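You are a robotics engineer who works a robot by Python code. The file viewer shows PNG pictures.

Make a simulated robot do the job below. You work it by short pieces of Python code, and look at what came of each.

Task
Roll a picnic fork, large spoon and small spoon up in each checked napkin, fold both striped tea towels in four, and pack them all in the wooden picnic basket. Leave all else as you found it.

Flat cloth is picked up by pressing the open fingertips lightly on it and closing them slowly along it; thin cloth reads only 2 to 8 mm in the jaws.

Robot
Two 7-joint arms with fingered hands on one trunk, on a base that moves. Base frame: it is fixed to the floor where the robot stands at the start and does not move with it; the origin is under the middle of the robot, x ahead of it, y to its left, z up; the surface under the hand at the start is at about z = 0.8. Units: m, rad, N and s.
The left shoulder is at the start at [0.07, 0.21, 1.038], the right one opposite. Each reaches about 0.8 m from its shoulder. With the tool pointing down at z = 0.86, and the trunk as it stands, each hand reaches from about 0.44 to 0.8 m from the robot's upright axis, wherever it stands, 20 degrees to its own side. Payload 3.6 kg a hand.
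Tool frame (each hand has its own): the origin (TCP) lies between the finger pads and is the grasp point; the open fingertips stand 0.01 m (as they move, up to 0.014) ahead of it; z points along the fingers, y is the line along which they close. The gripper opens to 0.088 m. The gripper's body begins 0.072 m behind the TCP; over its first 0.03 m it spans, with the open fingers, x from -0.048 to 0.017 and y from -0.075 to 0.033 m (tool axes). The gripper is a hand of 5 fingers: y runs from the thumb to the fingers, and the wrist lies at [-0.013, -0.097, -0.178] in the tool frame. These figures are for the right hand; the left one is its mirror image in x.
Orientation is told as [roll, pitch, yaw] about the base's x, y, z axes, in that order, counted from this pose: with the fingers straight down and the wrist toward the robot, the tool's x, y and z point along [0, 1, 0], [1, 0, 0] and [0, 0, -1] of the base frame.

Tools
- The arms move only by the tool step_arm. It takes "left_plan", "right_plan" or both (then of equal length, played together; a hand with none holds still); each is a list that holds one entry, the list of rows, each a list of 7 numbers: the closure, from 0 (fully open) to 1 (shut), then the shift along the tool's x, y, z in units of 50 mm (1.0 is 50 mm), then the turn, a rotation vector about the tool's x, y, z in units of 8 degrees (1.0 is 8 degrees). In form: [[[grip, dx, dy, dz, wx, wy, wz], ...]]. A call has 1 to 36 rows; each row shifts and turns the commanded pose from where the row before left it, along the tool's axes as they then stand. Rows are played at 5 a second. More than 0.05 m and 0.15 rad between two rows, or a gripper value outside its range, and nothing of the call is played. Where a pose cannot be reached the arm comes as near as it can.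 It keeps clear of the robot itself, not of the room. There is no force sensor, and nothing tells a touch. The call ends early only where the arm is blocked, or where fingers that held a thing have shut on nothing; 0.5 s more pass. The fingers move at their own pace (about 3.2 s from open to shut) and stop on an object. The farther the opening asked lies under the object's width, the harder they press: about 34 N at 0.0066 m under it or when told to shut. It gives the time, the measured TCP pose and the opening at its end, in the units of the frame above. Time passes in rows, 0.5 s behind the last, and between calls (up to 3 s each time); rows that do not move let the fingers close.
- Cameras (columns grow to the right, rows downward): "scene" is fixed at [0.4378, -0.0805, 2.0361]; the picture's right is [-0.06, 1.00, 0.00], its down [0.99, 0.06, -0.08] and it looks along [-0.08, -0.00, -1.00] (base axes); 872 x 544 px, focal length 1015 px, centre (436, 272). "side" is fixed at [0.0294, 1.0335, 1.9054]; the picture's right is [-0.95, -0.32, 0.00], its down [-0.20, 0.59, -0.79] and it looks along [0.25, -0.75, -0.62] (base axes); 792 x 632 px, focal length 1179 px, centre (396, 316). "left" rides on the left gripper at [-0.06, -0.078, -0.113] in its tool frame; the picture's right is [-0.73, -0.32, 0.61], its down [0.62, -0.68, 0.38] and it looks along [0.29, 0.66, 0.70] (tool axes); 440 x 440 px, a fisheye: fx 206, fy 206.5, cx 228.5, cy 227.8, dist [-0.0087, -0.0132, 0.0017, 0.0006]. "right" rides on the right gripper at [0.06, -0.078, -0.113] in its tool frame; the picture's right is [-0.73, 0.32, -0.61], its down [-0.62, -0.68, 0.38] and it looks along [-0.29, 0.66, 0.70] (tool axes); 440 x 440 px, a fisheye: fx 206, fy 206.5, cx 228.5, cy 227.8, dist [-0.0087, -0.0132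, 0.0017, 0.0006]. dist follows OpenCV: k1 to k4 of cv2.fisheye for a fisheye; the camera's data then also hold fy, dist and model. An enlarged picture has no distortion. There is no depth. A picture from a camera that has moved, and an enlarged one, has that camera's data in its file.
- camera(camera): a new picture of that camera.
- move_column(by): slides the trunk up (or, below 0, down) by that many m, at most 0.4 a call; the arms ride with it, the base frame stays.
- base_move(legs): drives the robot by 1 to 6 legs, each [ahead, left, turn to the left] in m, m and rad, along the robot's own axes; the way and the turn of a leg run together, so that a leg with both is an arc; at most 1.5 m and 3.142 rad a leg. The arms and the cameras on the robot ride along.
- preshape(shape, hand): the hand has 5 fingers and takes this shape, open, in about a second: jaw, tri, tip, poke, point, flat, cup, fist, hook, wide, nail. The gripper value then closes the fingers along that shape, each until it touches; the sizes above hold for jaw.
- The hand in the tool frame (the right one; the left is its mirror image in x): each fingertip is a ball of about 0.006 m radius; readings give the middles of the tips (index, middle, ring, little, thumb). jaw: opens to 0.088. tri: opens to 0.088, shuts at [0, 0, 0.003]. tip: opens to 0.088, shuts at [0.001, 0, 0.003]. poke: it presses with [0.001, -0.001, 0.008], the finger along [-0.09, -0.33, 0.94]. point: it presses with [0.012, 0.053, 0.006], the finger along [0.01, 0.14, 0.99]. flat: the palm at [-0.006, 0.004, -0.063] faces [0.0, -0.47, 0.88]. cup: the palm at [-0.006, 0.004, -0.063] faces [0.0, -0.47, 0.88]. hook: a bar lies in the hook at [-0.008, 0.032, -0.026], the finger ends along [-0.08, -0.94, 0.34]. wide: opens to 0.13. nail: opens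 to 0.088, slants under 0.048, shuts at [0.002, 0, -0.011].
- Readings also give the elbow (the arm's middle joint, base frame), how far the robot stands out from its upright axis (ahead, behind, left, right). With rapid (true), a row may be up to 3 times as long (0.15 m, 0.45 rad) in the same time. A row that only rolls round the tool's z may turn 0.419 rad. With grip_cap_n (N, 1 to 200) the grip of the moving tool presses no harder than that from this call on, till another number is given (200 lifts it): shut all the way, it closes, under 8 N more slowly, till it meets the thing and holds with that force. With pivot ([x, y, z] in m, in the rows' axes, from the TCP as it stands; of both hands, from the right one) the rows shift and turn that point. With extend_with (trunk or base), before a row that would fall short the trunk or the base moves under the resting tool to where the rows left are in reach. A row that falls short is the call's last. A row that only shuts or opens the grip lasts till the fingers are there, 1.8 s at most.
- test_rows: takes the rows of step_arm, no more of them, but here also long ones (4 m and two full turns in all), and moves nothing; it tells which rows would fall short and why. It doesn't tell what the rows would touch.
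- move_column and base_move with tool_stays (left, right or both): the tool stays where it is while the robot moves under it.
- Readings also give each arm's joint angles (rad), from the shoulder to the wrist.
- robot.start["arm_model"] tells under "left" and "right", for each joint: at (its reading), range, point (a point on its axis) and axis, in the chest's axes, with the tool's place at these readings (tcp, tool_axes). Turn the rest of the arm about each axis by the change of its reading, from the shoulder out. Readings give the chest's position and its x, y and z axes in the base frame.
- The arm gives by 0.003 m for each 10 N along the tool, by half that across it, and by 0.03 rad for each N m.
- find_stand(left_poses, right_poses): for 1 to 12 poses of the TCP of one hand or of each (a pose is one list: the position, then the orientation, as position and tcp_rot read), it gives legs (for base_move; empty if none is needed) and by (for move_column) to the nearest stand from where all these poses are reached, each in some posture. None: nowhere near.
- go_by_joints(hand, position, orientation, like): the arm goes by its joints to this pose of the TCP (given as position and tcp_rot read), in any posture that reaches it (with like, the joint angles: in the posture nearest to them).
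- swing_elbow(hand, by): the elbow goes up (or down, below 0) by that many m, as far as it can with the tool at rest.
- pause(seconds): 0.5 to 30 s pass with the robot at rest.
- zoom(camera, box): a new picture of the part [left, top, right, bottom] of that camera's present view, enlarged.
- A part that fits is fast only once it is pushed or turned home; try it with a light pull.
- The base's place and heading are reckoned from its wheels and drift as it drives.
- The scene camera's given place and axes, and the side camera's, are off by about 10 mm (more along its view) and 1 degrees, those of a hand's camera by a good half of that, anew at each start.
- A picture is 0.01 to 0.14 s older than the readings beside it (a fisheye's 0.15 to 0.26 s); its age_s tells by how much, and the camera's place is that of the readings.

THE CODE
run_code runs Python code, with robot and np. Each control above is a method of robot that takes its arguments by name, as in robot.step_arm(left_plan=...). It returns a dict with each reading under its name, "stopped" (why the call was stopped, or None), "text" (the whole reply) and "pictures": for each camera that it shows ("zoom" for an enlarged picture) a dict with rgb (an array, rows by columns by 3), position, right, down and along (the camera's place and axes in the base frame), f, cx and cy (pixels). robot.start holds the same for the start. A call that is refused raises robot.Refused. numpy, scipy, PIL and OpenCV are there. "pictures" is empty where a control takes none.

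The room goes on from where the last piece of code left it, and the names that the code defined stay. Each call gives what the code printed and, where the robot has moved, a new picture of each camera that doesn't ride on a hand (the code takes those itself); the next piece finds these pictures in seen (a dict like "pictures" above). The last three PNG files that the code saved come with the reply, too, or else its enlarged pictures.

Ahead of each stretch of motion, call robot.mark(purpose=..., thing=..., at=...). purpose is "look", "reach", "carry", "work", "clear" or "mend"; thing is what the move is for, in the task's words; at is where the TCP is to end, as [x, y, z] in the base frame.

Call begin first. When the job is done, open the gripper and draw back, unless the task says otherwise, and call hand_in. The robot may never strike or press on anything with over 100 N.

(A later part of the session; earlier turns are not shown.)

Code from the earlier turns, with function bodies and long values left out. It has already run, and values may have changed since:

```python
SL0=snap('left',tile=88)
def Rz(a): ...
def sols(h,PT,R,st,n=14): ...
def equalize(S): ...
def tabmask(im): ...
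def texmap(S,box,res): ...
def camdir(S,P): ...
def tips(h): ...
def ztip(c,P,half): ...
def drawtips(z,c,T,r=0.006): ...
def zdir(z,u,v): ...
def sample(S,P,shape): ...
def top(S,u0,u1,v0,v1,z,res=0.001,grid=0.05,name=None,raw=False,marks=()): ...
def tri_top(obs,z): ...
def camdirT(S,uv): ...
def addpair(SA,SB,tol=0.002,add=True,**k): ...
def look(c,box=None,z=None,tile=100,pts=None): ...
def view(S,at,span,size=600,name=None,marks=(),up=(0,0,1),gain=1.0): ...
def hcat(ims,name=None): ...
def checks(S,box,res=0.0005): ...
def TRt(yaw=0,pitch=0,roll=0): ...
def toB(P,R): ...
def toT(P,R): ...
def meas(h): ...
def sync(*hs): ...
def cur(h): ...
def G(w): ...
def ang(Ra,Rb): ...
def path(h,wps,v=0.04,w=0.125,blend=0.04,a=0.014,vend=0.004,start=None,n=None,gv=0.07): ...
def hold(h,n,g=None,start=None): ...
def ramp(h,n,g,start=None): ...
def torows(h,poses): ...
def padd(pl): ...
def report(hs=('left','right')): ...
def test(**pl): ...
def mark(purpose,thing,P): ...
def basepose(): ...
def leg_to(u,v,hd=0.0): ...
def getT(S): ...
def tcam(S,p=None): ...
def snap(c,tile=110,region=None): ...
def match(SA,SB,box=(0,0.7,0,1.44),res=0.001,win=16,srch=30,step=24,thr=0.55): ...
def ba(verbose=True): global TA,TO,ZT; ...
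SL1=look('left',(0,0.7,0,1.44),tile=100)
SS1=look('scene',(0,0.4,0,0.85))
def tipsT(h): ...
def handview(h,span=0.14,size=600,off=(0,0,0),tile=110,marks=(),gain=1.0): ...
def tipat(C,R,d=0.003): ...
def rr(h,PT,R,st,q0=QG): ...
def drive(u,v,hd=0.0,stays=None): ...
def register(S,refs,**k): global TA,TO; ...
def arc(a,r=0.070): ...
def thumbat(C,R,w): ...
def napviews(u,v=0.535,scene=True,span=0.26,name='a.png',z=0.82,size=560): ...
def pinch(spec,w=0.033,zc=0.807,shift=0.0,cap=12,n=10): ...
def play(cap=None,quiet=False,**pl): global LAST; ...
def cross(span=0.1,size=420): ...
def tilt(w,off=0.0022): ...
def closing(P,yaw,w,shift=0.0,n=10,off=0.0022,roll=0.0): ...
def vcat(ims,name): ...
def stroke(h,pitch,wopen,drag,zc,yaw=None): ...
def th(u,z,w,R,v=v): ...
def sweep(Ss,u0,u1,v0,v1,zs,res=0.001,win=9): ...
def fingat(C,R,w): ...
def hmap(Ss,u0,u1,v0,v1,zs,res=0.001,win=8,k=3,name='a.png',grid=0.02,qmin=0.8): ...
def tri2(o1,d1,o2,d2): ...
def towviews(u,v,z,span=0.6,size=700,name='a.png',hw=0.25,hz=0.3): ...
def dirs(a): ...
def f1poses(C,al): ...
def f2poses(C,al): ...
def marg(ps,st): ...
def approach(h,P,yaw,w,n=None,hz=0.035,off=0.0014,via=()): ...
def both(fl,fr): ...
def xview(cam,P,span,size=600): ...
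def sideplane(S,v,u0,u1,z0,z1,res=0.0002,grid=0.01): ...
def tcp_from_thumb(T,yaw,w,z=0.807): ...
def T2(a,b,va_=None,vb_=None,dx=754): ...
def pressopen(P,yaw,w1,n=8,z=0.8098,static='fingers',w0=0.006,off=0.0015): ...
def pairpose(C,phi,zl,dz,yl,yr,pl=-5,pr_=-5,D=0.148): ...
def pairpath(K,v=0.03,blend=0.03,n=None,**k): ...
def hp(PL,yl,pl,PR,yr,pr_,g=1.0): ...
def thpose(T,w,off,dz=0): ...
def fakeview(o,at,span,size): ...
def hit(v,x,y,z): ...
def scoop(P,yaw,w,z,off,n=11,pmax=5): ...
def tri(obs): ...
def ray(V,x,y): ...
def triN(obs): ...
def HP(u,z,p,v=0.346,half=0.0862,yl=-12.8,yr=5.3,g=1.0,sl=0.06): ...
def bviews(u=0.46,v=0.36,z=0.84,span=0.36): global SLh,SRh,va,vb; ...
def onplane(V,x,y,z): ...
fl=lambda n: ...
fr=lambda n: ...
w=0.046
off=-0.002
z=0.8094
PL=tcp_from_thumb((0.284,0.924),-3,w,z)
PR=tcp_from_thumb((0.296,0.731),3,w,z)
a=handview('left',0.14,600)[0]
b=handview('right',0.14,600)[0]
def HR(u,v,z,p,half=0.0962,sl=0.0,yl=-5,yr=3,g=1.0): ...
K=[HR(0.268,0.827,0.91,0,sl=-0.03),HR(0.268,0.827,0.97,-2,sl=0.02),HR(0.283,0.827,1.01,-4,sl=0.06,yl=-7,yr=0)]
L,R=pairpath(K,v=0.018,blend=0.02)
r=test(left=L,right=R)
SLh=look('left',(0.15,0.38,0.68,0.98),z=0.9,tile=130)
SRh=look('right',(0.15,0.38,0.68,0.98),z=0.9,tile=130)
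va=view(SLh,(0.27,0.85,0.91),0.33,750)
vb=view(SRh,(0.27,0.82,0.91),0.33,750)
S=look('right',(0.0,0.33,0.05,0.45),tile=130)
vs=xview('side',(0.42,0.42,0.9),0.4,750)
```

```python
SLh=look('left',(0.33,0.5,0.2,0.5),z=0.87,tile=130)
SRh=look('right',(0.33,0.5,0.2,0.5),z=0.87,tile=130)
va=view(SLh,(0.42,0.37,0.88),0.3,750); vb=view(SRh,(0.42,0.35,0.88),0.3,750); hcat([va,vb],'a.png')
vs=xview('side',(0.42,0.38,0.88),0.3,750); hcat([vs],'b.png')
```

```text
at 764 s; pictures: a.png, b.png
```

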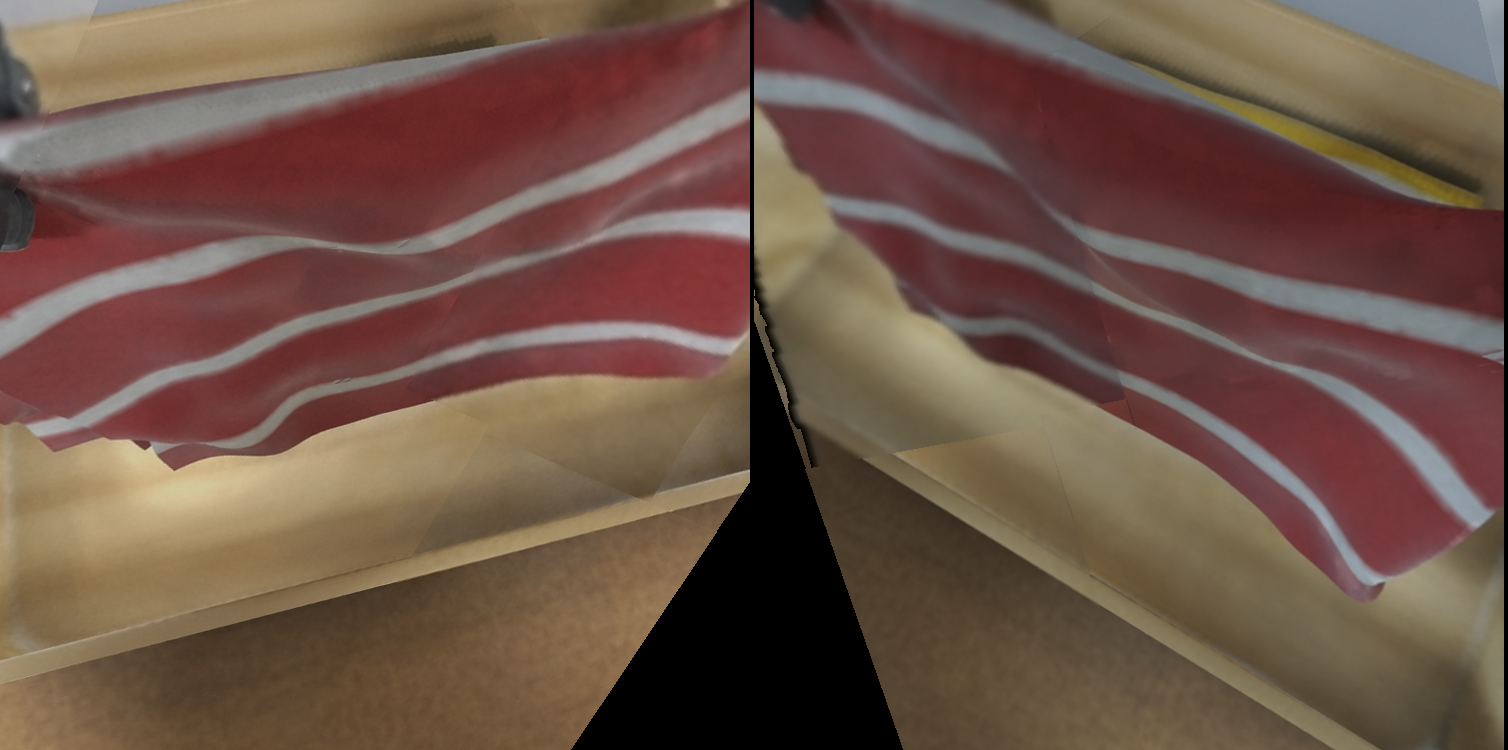

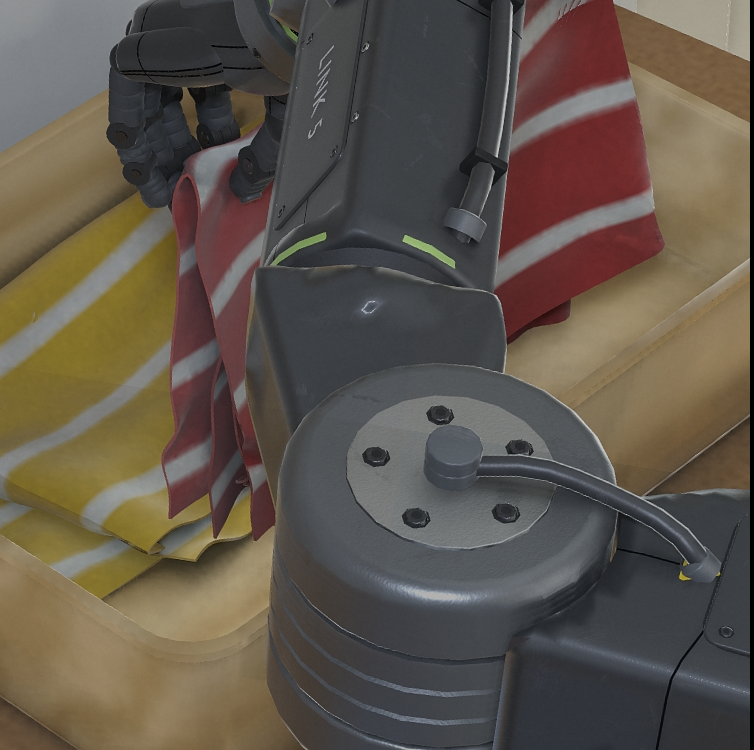

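```python
d=754
print('near right',triN([(va,(715,376)),(vb,(1368-d,601)),(vs,(663,248))]))
print('near left',triN([(va,(175,470)),(vs,(256,540))]))
print('mid left',triN([(va,(146,449)),(vs,(215,537))]))
print('outer far left',triN([(va,(55,450)),(vs,(170,517))]))
def onv(V,x,y,v):
    o=np.array(V['position']);dd=ray(V,x,y);return (o+dd*(v-o[1])/dd[1]).round(4)
for v in (0.225,0.24,0.255): print('far right',onv(vs,568,318,v))
hcat([va,vb],'a.png')
```

```text
near right (array([0.3795, 0.2371, 0.8765]), [0.0015, 0.001, 0.0005])
near left (array([0.4153, 0.4611, 0.8509]), [0.0, 0.0])
mid left (array([0.4279, 0.4708, 0.8522]), [0.0002, 0.0002])
outer far left (array([0.4286, 0.4961, 0.8799]), [0.0, 0.0])
far right [0.4351 0.225  0.8047]
far right [0.4247 0.24   0.8192]
far right [0.4142 0.255  0.8338]
at 764 s; pictures: a.png
```

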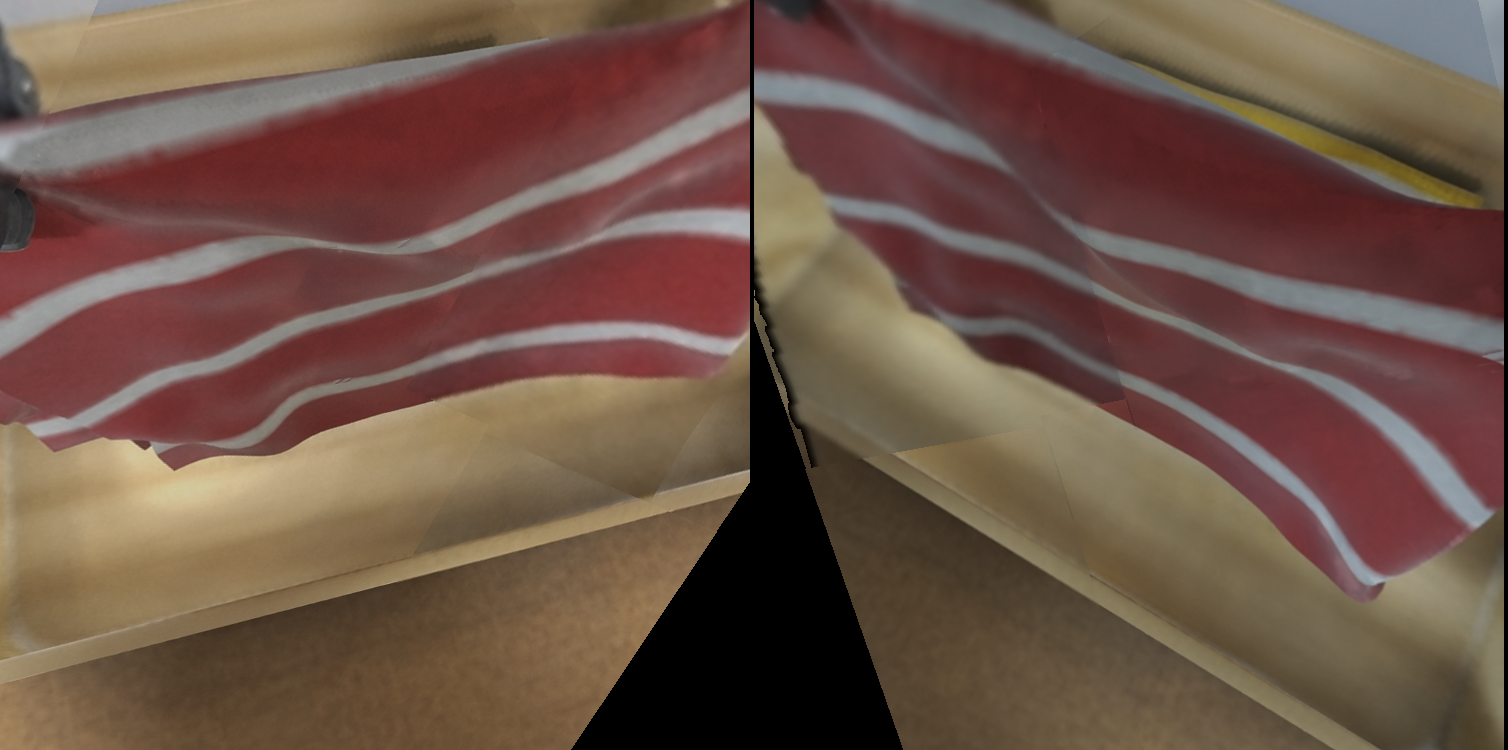

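```python
mark('carry','red tea towel',(0.56,0.351,0.86))
def H2(u,z,p,g=1.0,v=0.351): return HR(u,v,z,p,half=0.0965,sl=0.06,yl=-7,yr=0,g=g)
K=[H2(0.40,1.0,-3),H2(0.39,0.99,-2)]
L1,R1=pairpath(K,v=0.012,blend=0.005)
r=test(left=L1,right=R1); print(r['text'][:40])
play(left=L1,right=R1,quiet=True)
K=[H2(0.445,0.956,-3),H2(0.505,0.911,-6),H2(0.553,0.872,-12)]
L,R=pairpath(K,v=0.016,blend=0.02)
r=test(left=L,right=R); print(len(L),r['text'][:40])
if 'every row' in r['text']: play(left=L,right=R)
bviews(0.49,0.36,0.83,0.36)
vs=xview('side',(0.49,0.40,0.84),0.36,750); hcat([vs],'b.png')
```

```text
test n=7: every row is in reach
left fingertips at the last pose, as now bent (base frame): [[0.687, 0.046, 0.986], [0.689, 0.061, 0.987], [0.687, 0.075, 0.988], [0.69, 0.088, 1.0], [0.675, 0.052, 0.989]]
right fingertips at the last pose, as now bent (base frame): [[0.659, -0.132, 0.987], [0.657, -0.147, 0.987], [0.652, -0.161, 0.989], [0.65, -0.174, 1.0], [0.646, -0.135, 0.99]]
every row is in reach
left fingertips at
test n=16: every row is in reach
left fingertips at the last pose, as now bent (base frame): [[0.85, 0.028, 0.87], [0.851, 0.043, 0.87], [0.849, 0.058, 0.871], [0.851, 0.071, 0.882], [0.837, 0.035, 0.871]]
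right fingertips at the last pose, as now bent (base frame): [[0.821, -0.15, 0.871], [0.819, -0.165, 0.871], [0.814, -0.178, 0.872], [0.81, -0.191, 0.883], [0.808, -0.152, 0.872]]
16 every row is in reach
left fingertips at
left at [0.5602 0.4471 0.871 ] rpy [ -0.1 -12.   -7.1] off(mm) [ 1.4 -0.4 -1. ] ang 0.003 w 0.0045 q [ 1.41  0.17 -1.6   0.7   1.   -0.66  0.69]
right at [0.5483 0.2546 0.8714] rpy [  0.3 -11.8   0.1] off(mm) [ 1.1  0.1 -0.6] ang 0.007 w 0.0092 q [ 1.57  0.24 -1.97  0.88  1.06 -0.65  1.08]
at 769 s; pictures: scene, side, a.png, b.png
```

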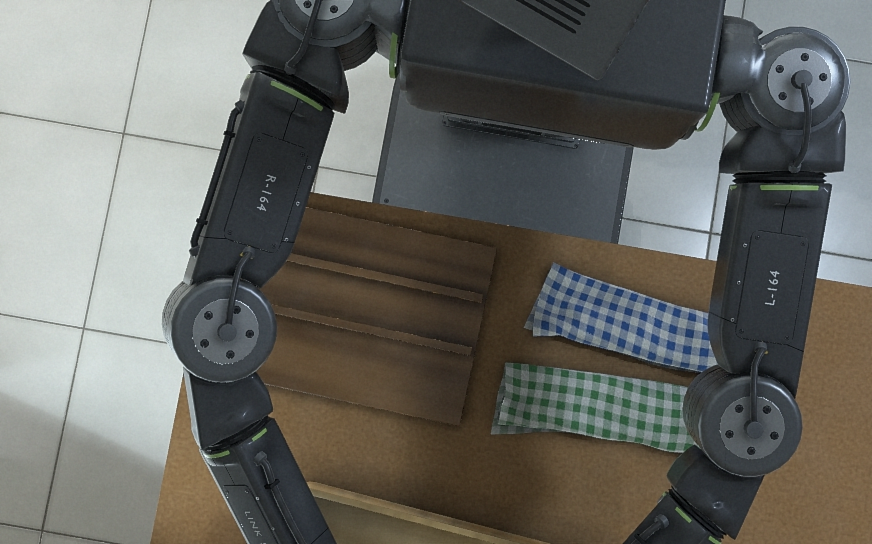

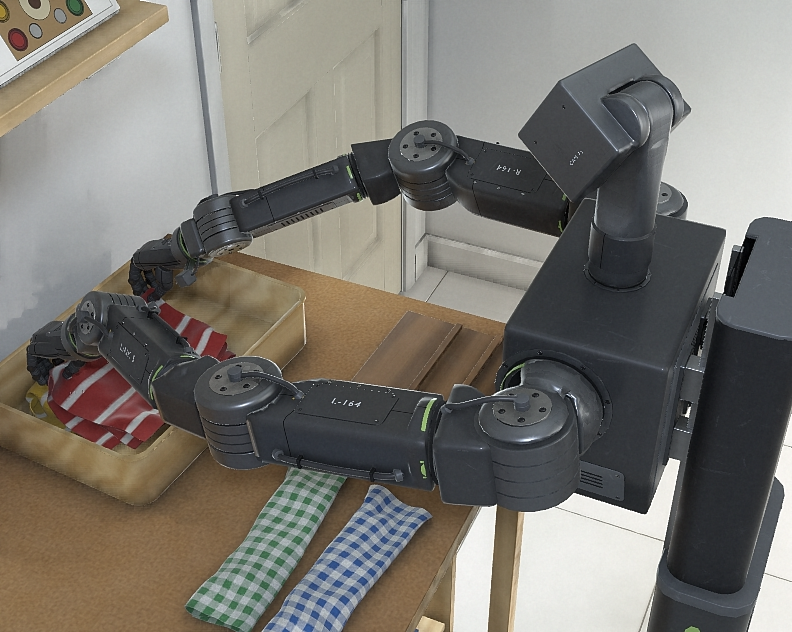

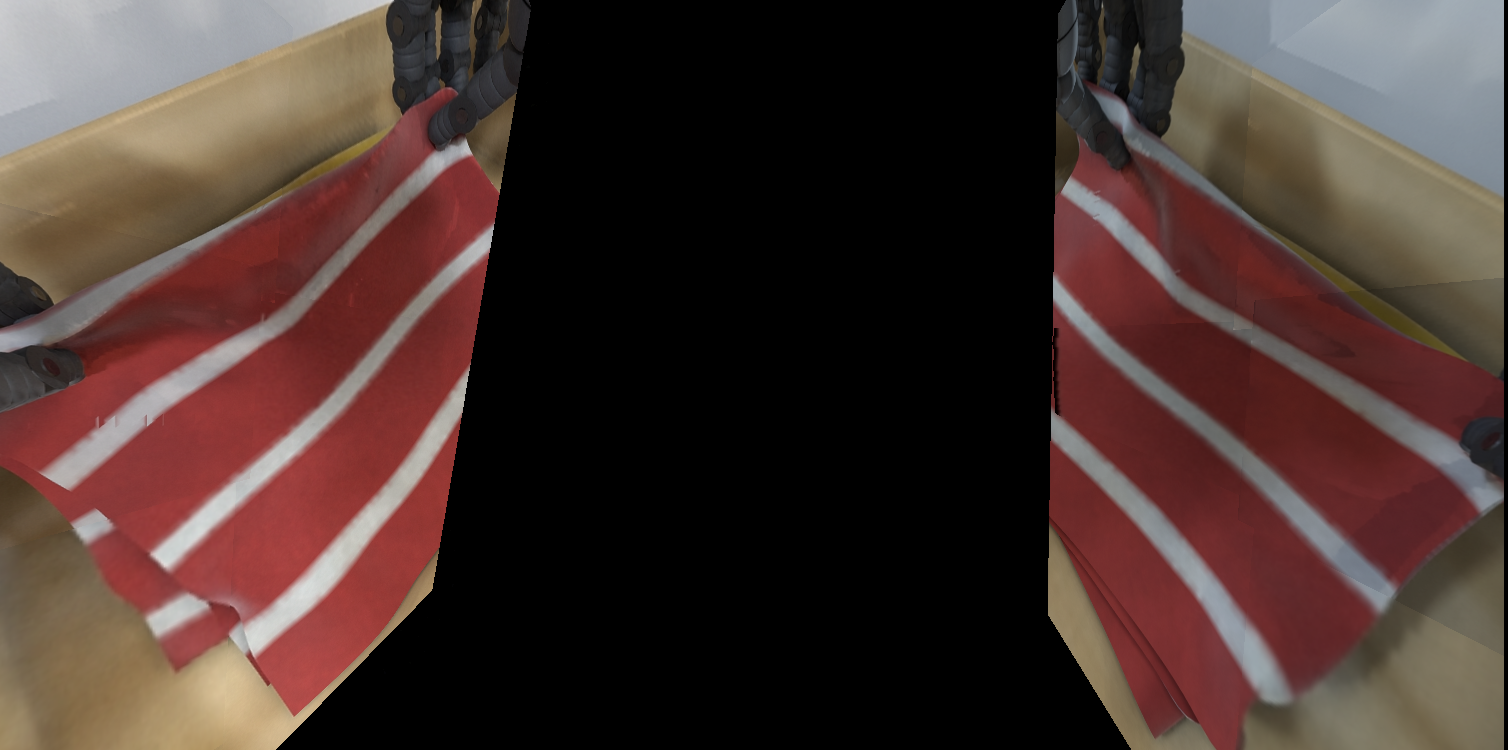

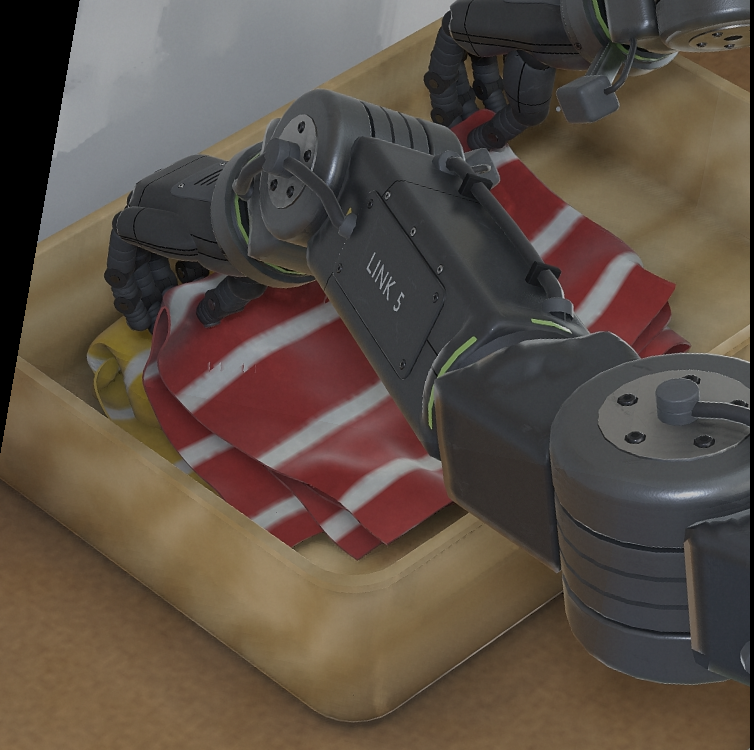

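```python
mark('carry','red tea towel',(0.563,0.351,0.842))
K=[H2(0.560,0.855,-14),H2(0.563,0.842,-15)]
L,R=pairpath(K,v=0.01,blend=0.008)
r=test(left=L,right=R); print(r['text'][:40])
if 'every row' in r['text']:
    play(left=L,right=R,quiet=True)
    mark('clear','red tea towel',(0.46,0.36,0.96))
    K=[H2(0.563,0.844,-15,g=G(0.018)),H2(0.562,0.849,-15,g=G(0.036))]
    L,R=pairpath(K,v=0.003,blend=0.002,n=8)
    play(left=L,right=R)
    K=[H2(0.558,0.885,-13,g=G(0.038)),H2(0.52,0.935,-7,g=G(0.05)),H2(0.44,0.965,-3,g=G(0.07))]
    L,R=pairpath(K,v=0.022,blend=0.025)
    play(left=L,right=R)
SLh=look('left',(0.36,0.63,0.2,0.53),z=0.82,tile=110)
SRh=look('right',(0.36,0.63,0.2,0.53),z=0.82,tile=110)
top(SLh,0.33,0.66,0.15,0.57,0.818,0.0005,0.02,'a.png')
top(SRh,0.33,0.66,0.15,0.57,0.818,0.0005,0.02,'b.png')
vs=xview('side',(0.49,0.38,0.83),0.4,750); hcat([vs],'c.png')
```

```text
test n=7: every row is in reach
left fingertips at the last pose, as now bent (base frame): [[0.86, 0.027, 0.84], [0.862, 0.042, 0.84], [0.859, 0.057, 0.841], [0.86, 0.07, 0.852], [0.847, 0.034, 0.841]]
right fingertips at the last pose, as now bent (base frame): [[0.831, -0.151, 0.841], [0.829, -0.166, 0.841], [0.824, -0.179, 0.842], [0.819, -0.192, 0.853], [0.818, -0.153, 0.842]]
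every row is in reach
left fingertips at
left at [0.5676 0.4475 0.8485] rpy [  0.1 -14.8  -7.1] off(mm) [-0.2  0.  -0.5] ang 0.005 w 0.0361 q [ 1.36  0.13 -1.6   0.61  0.94 -0.56  0.7 ]
right at [0.5569 0.2547 0.8484] rpy [  0.1 -14.9  -0.3] off(mm) [ 0.7  0.2 -0.6] ang 0.005 w 0.0358 q [ 1.52  0.2  -2.01  0.81  0.95 -0.58  1.2 ]
left at [0.446  0.4481 0.9645] rpy [-0.1 -3.1 -7. ] off(mm) [ 0.2  0.6 -0.5] ang 0.003 w 0.0692 q [ 1.64  0.49 -1.62  1.44  1.08 -1.1   0.96]
right at [0.4344 0.2542 0.9644] rpy [-0.1 -3.2 -0. ] off(mm) [ 0.2 -0.3 -0.6] ang 0.004 w 0.07 q [ 1.88  0.51 -1.98  1.54  1.18 -1.    1.22]
at 778 s; pictures: scene, side, a.png, b.png, c.png
```

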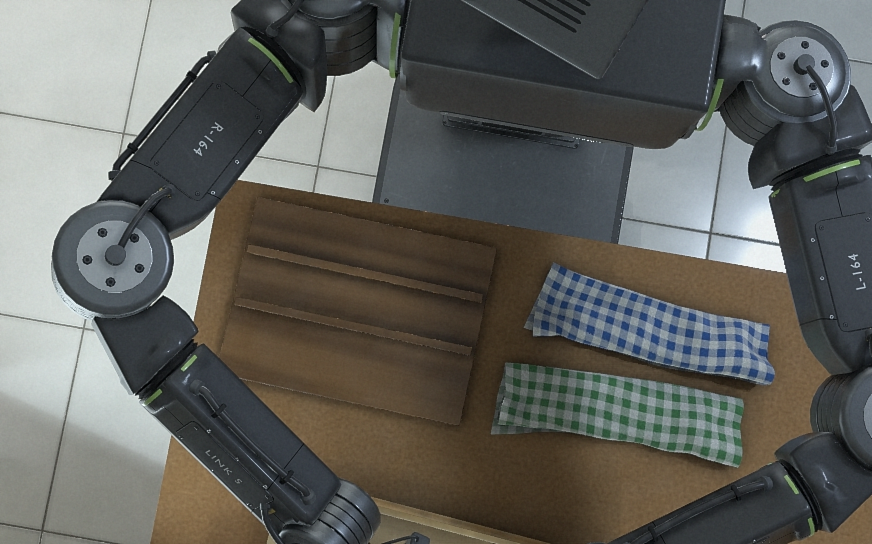

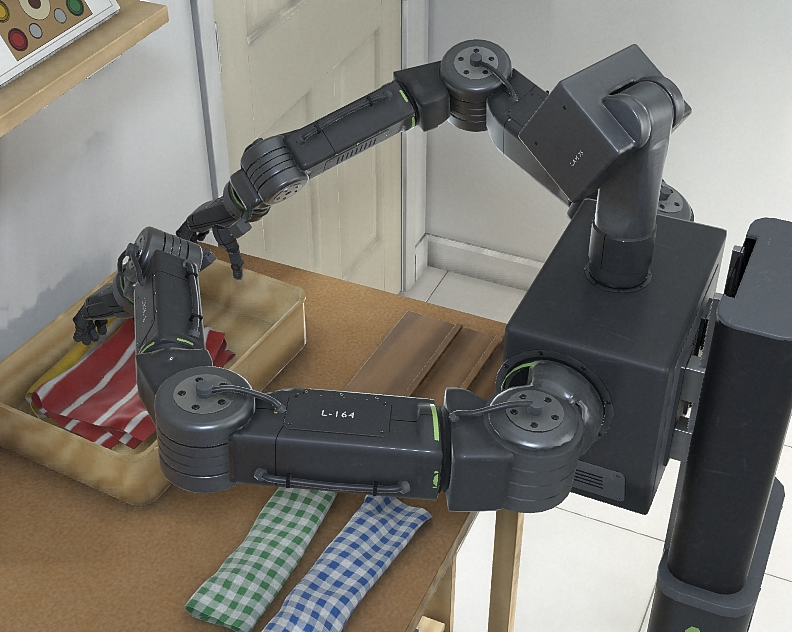

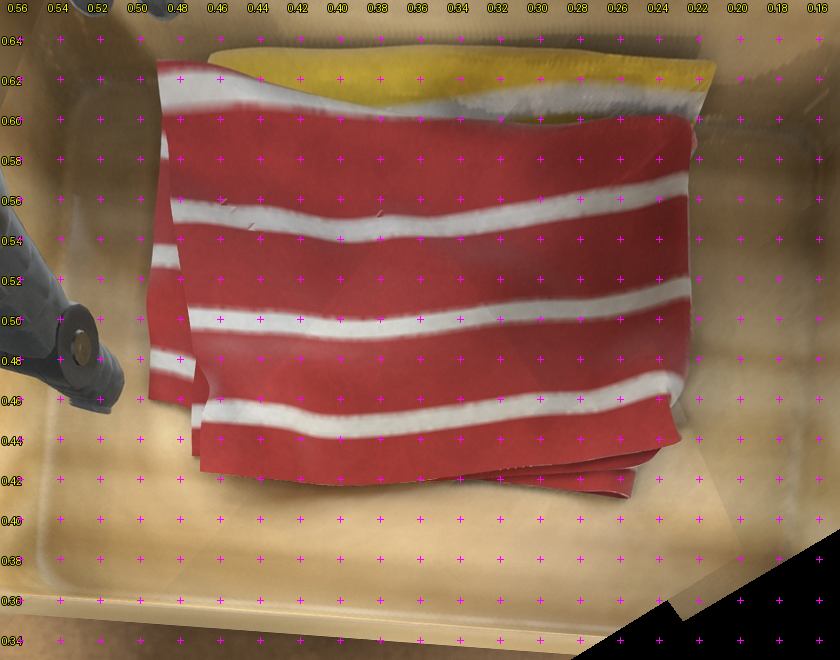

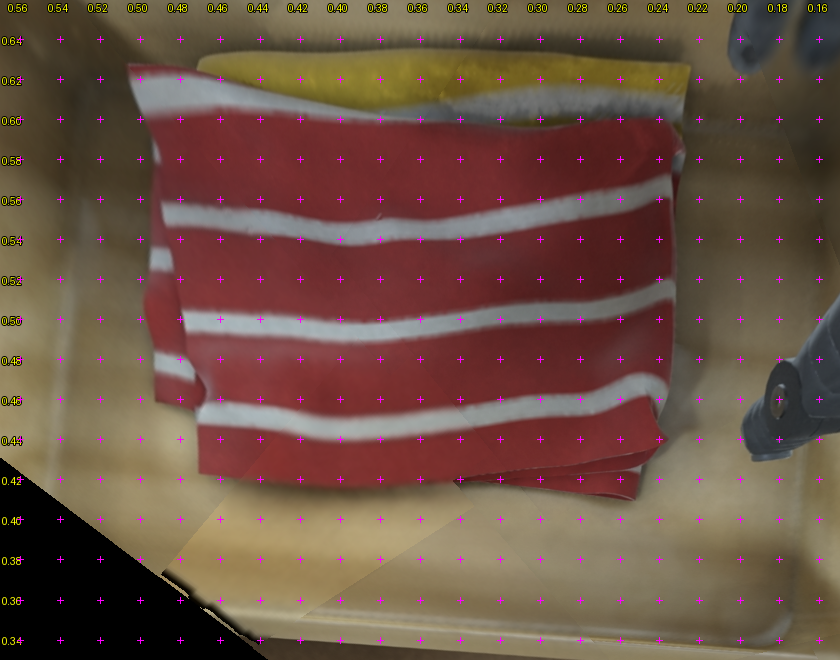

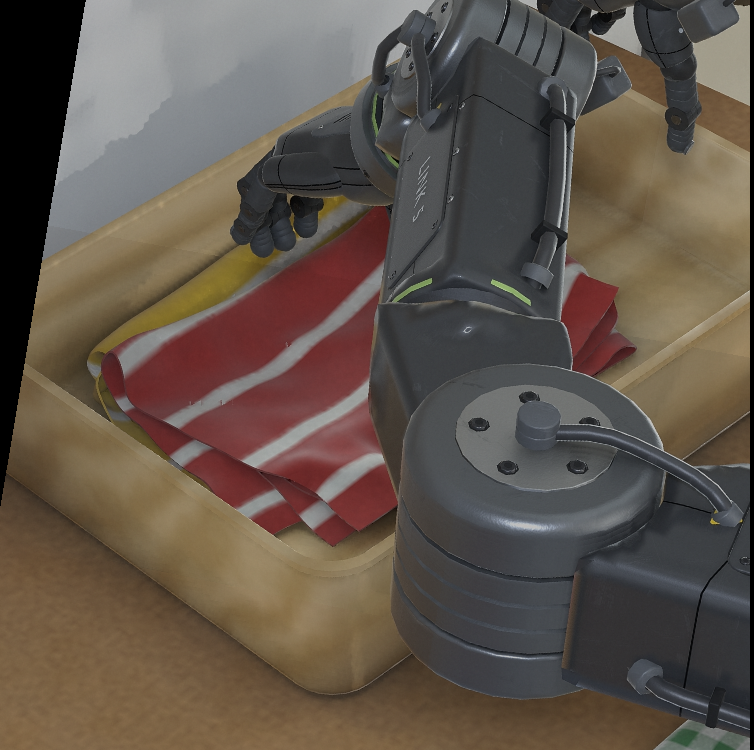

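```python
mark('reach','green napkin roll',(0.24,0.535,0.965))
drive(-0.40,0.54,0.0); sync()
S=look('right',(0.0,0.4,0.2,0.75),tile=130)
try: register(S,[SL1,SL0,SS1],srch=15)
except Exception as e: print('reg',e)
sync(); print(basepose()); report()
SLh=look('left',(0.0,0.27,0.36,0.73),z=0.81,tile=110)
SRh=look('right',(0.0,0.27,0.36,0.73),z=0.81,tile=110)
top(SLh,0.0,0.27,0.33,0.74,0.806,0.0004,0.01,'a.png')
top(SRh,0.0,0.27,0.33,0.74,0.806,0.0004,0.01,'b.png')
hmap([SLh,SRh],0.10,0.26,0.37,0.71,np.arange(0.80,0.84,0.001),name='c.png')
```

```text
drive None [-0.3989  0.54    0.0005] 780.5
right left 56 53 shift [0.0048 0.0026] sd [0.0017 0.0019] score 0.73
right left 63 61 shift [0.0033 0.0015] sd [0.0013 0.0012] score 0.75
right scene 8 5 shift [0.0011 0.0015] sd [0.0007 0.0014] score 0.72
registered: shift [0.0039 0.002 ] turn -0.0042 n 119
[-0.3958  0.5456 -0.0038]
left at [0.2591 0.6265 0.964 ] rpy [-0.1 -2.9 -7.4] off(mm) [0. 0. 0.] ang 0.000 w 0.0692 q [ 1.64  0.49 -1.62  1.44  1.08 -1.11  0.96]
right at [0.2468 0.4338 0.9641] rpy [-0.1 -3.1 -0.5] off(mm) [0. 0. 0.] ang 0.000 w 0.07 q [ 1.88  0.51 -1.98  1.53  1.18 -1.    1.22]
at 780 s; pictures: scene, side, a.png, b.png, c.png
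```

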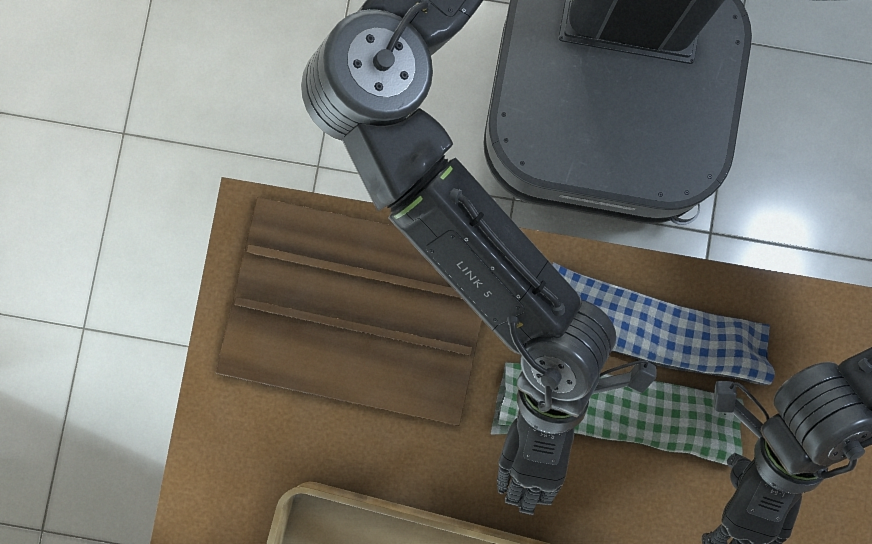

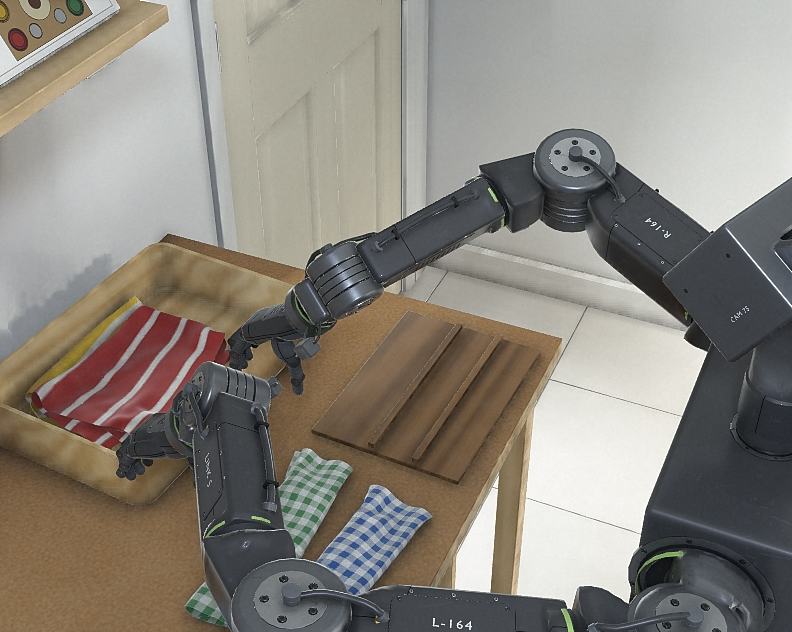

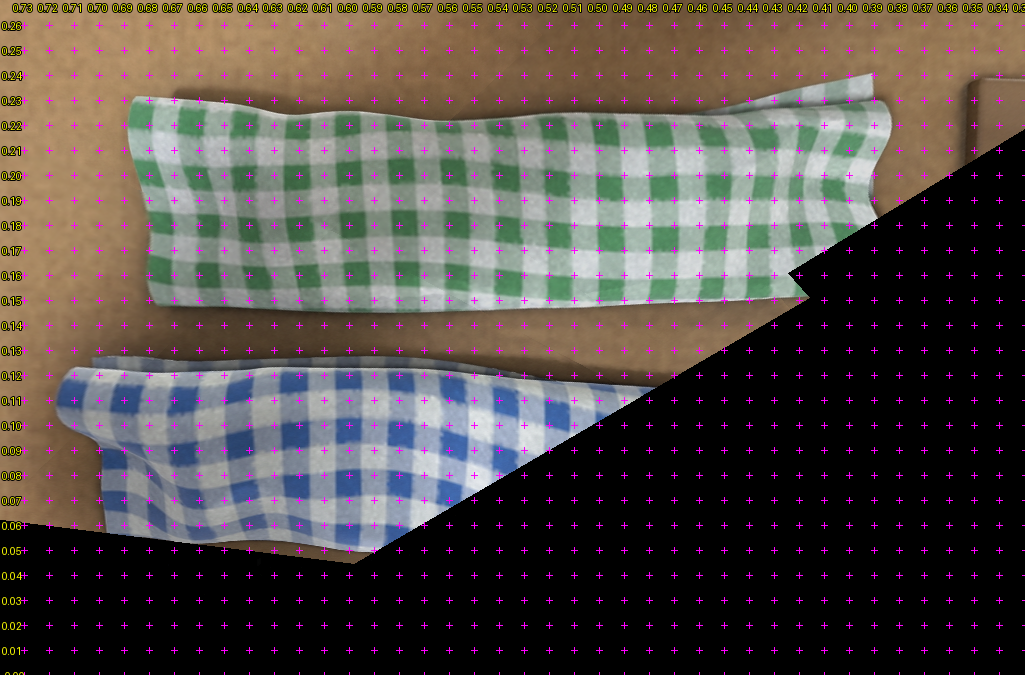

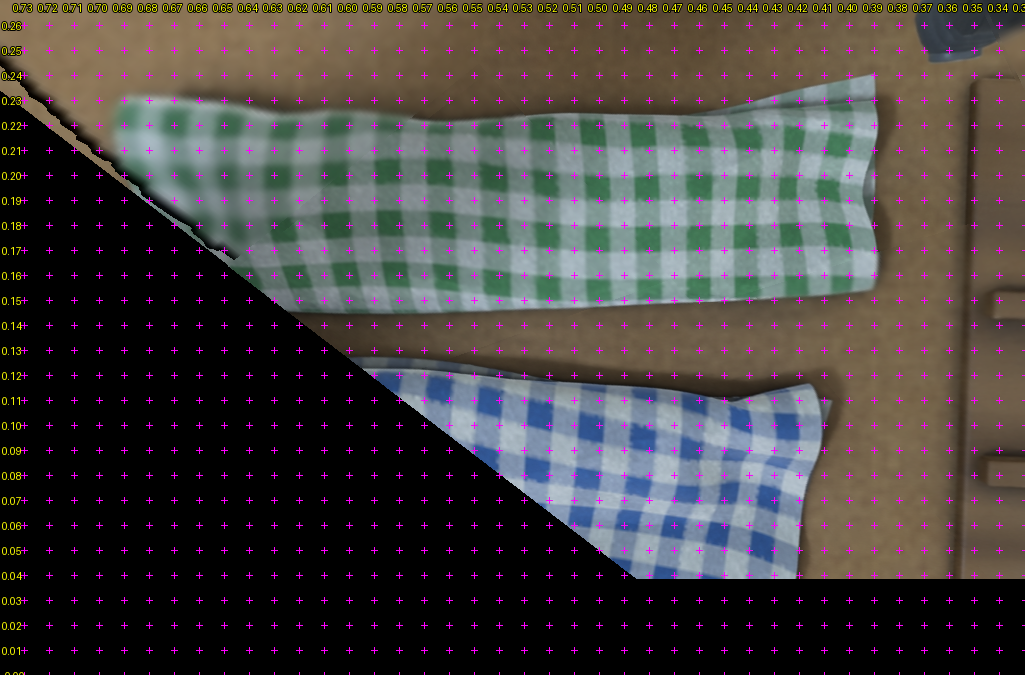

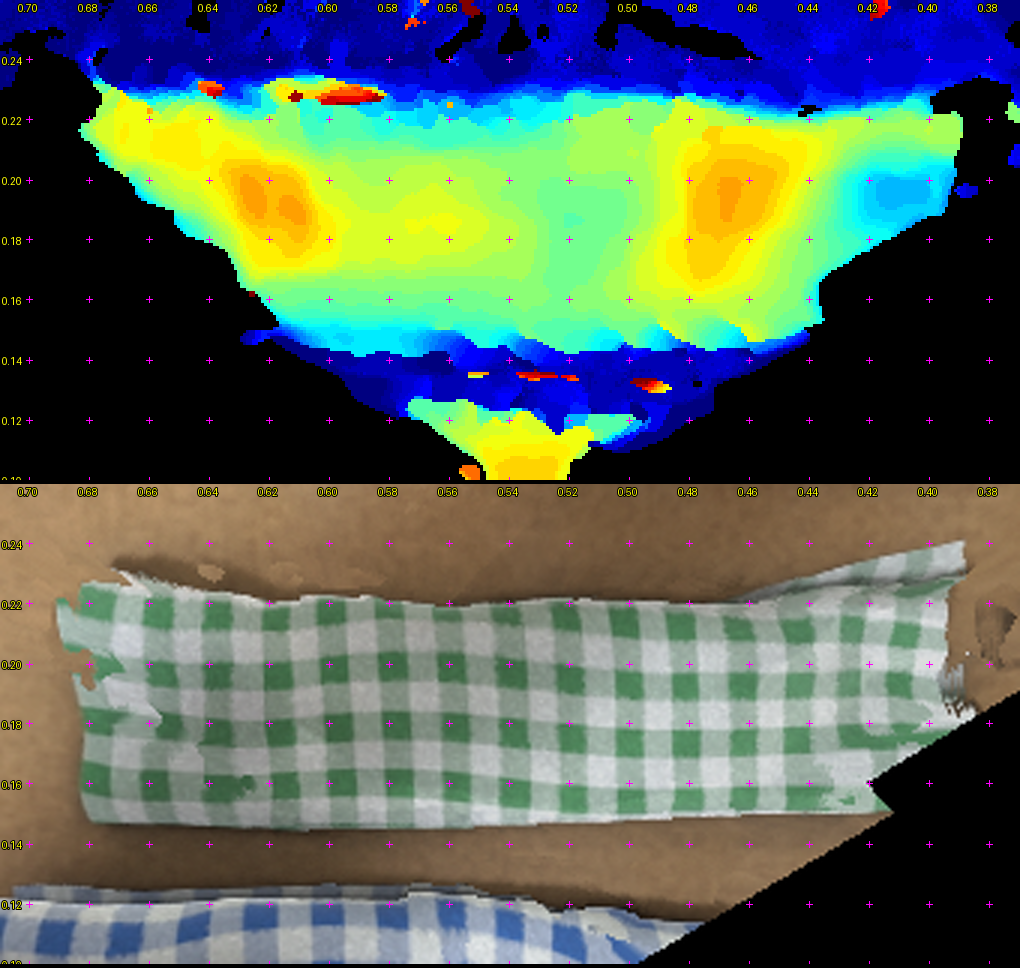

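```python
w=0.088; z=0.8105; off=0.0014
PL=np.array([0.188,0.654,z]); PR=np.array([0.194,0.417,z])
L,R=both(lambda n: approach('left',PL,-3,w,n=n,off=off),lambda n: approach('right',PR,3,w,n=n,off=off))
L=list(L)+closing(PL,-3,w,n=16,off=off); R=list(R)+closing(PR,3,w,n=16,off=off)
r=test(left=L,right=R); print(len(L),r['text'][:600])
hcat([xview('side',(0.15,0.53,0.81),0.4,600)],'a.png')
```

```text
test n=27: every row is in reach
left fingertips at the last pose, as now bent (base frame): [[0.529, 0.267, 0.811], [0.531, 0.282, 0.81], [0.533, 0.295, 0.813], [0.535, 0.308, 0.827], [0.448, 0.285, 0.806]]
right fingertips at the last pose, as now bent (base frame): [[0.512, 0.045, 0.81], [0.511, 0.031, 0.811], [0.512, 0.017, 0.814], [0.508, 0.005, 0.826], [0.43, 0.044, 0.806]]
27 every row is in reach
left fingertips at the last pose, as now bent (base frame): [[0.529, 0.267, 0.811], [0.531, 0.282, 0.81], [0.533, 0.295, 0.813], [0.535, 0.308, 0.827], [0.448, 0.285, 0.806]]
right fingertips at the last pose, as now bent (base frame): [[0.512, 0.045, 0.81], [0.511, 0.031, 0.811], [0.512, 0.017, 0.814], [0.508, 0.005, 0.826], [0.43, 0.044, 0.806]]
at 780 s; pictures: scene, side, a.png
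```

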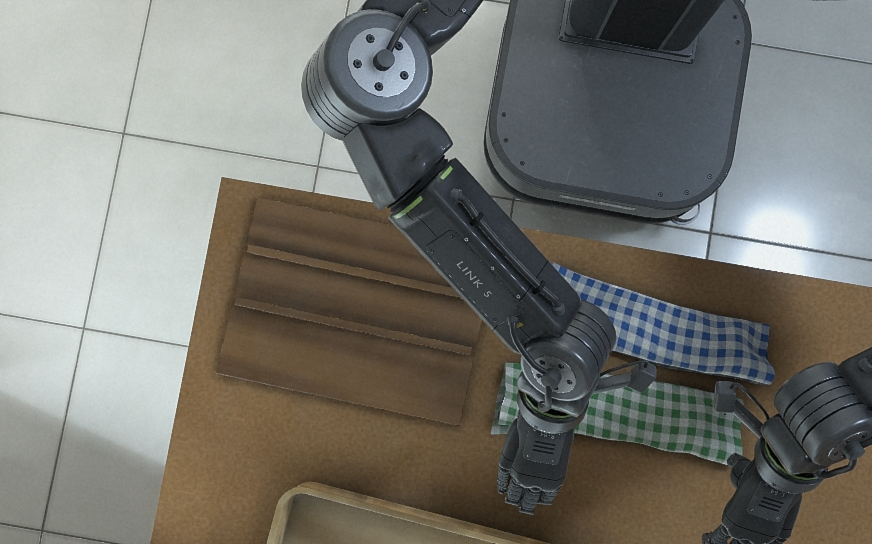

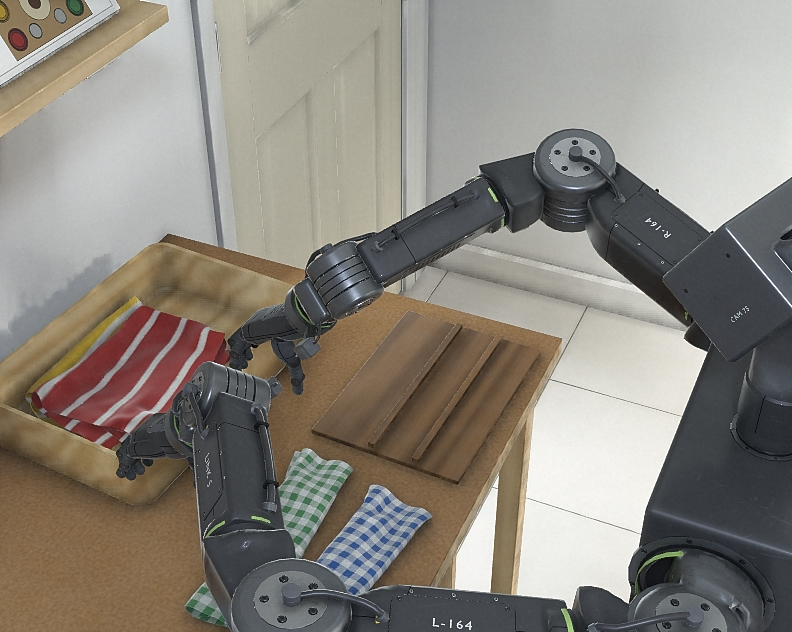

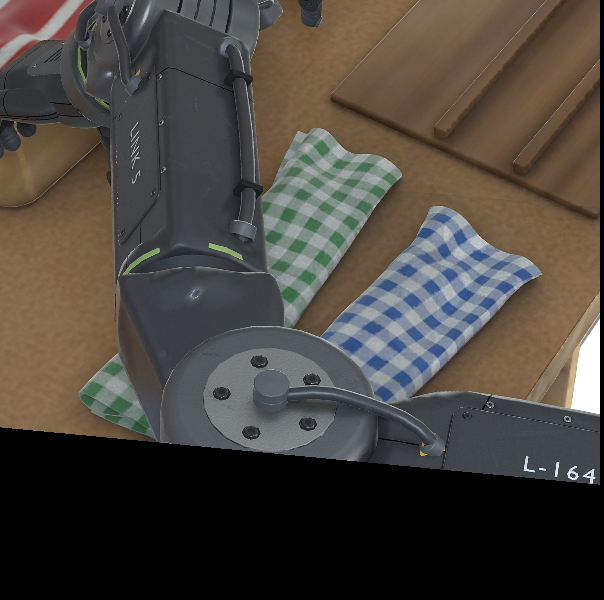

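```python
w=0.088; z=0.8108; off=0.001
PL=np.array([0.188,0.654,z]); PR=np.array([0.194,0.417,z])
mark('reach','green napkin roll',PL)
L,R=both(lambda n: approach('left',PL,-3,w,n=n,off=off,hz=0.045),lambda n: approach('right',PR,3,w,n=n,off=off,hz=0.045))
play(left=L,right=R,quiet=True)
play(left=closing(PL,-3,w,n=16,off=off),right=closing(PR,3,w,n=16,off=off),cap=12)
mark('carry','green napkin roll',(0.19,0.535,0.85))
pl=cur('left')[0]; pr=cur('right')[0]
K=[hp(pl+[0,0,0.015],-3,-2,pr+[0,0,0.015],3,-2),hp(pl+[0.004,-0.001,0.045],-3,-2,pr+[0.002,0.001,0.045],3,-2)]
L,R=pairpath(K,v=0.009,blend=0.01)
play(left=L,right=R)
a=handview('left',0.18,600)[0]; b=handview('right',0.18,600)[0]
hcat([a,b],'a.png')
hcat([xview('side',(0.19,0.53,0.83),0.36,700),xview('scene',(0.19,0.53,0.83),0.36,700)],'b.png')
```

```text
left at [0.1872 0.6544 0.8118] rpy [-0.2 -2.9 -2.9] off(mm) [-0.8  0.4  1. ] ang 0.004 w 0.0123 q [ 1.38  0.63 -1.74  1.72  0.66 -1.06  1.36]
right at [0.194  0.4173 0.8112] rpy [ 0.2 -2.8  3. ] off(mm) [-0.   0.3  0.4] ang 0.004 w 0.0112 q [ 1.62  0.6  -2.07  1.7   0.74 -0.87  1.51]
left at [0.1913 0.6529 0.8554] rpy [ 0.2 -2.2 -2.9] off(mm) [-0.7 -0.1 -0.4] ang 0.005 w 0.0118 q [ 1.48  0.64 -1.73  1.74  0.78 -1.11  1.3 ]
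right at [0.1957 0.4179 0.8557] rpy [ 0.1 -2.3  3.1] off(mm) [-0.3 -0.1 -0.1] ang 0.006 w 0.009 q [ 1.73  0.61 -2.07  1.74  0.88 -0.9   1.44]
at 793 s; pictures: scene, side, a.png, b.png
```

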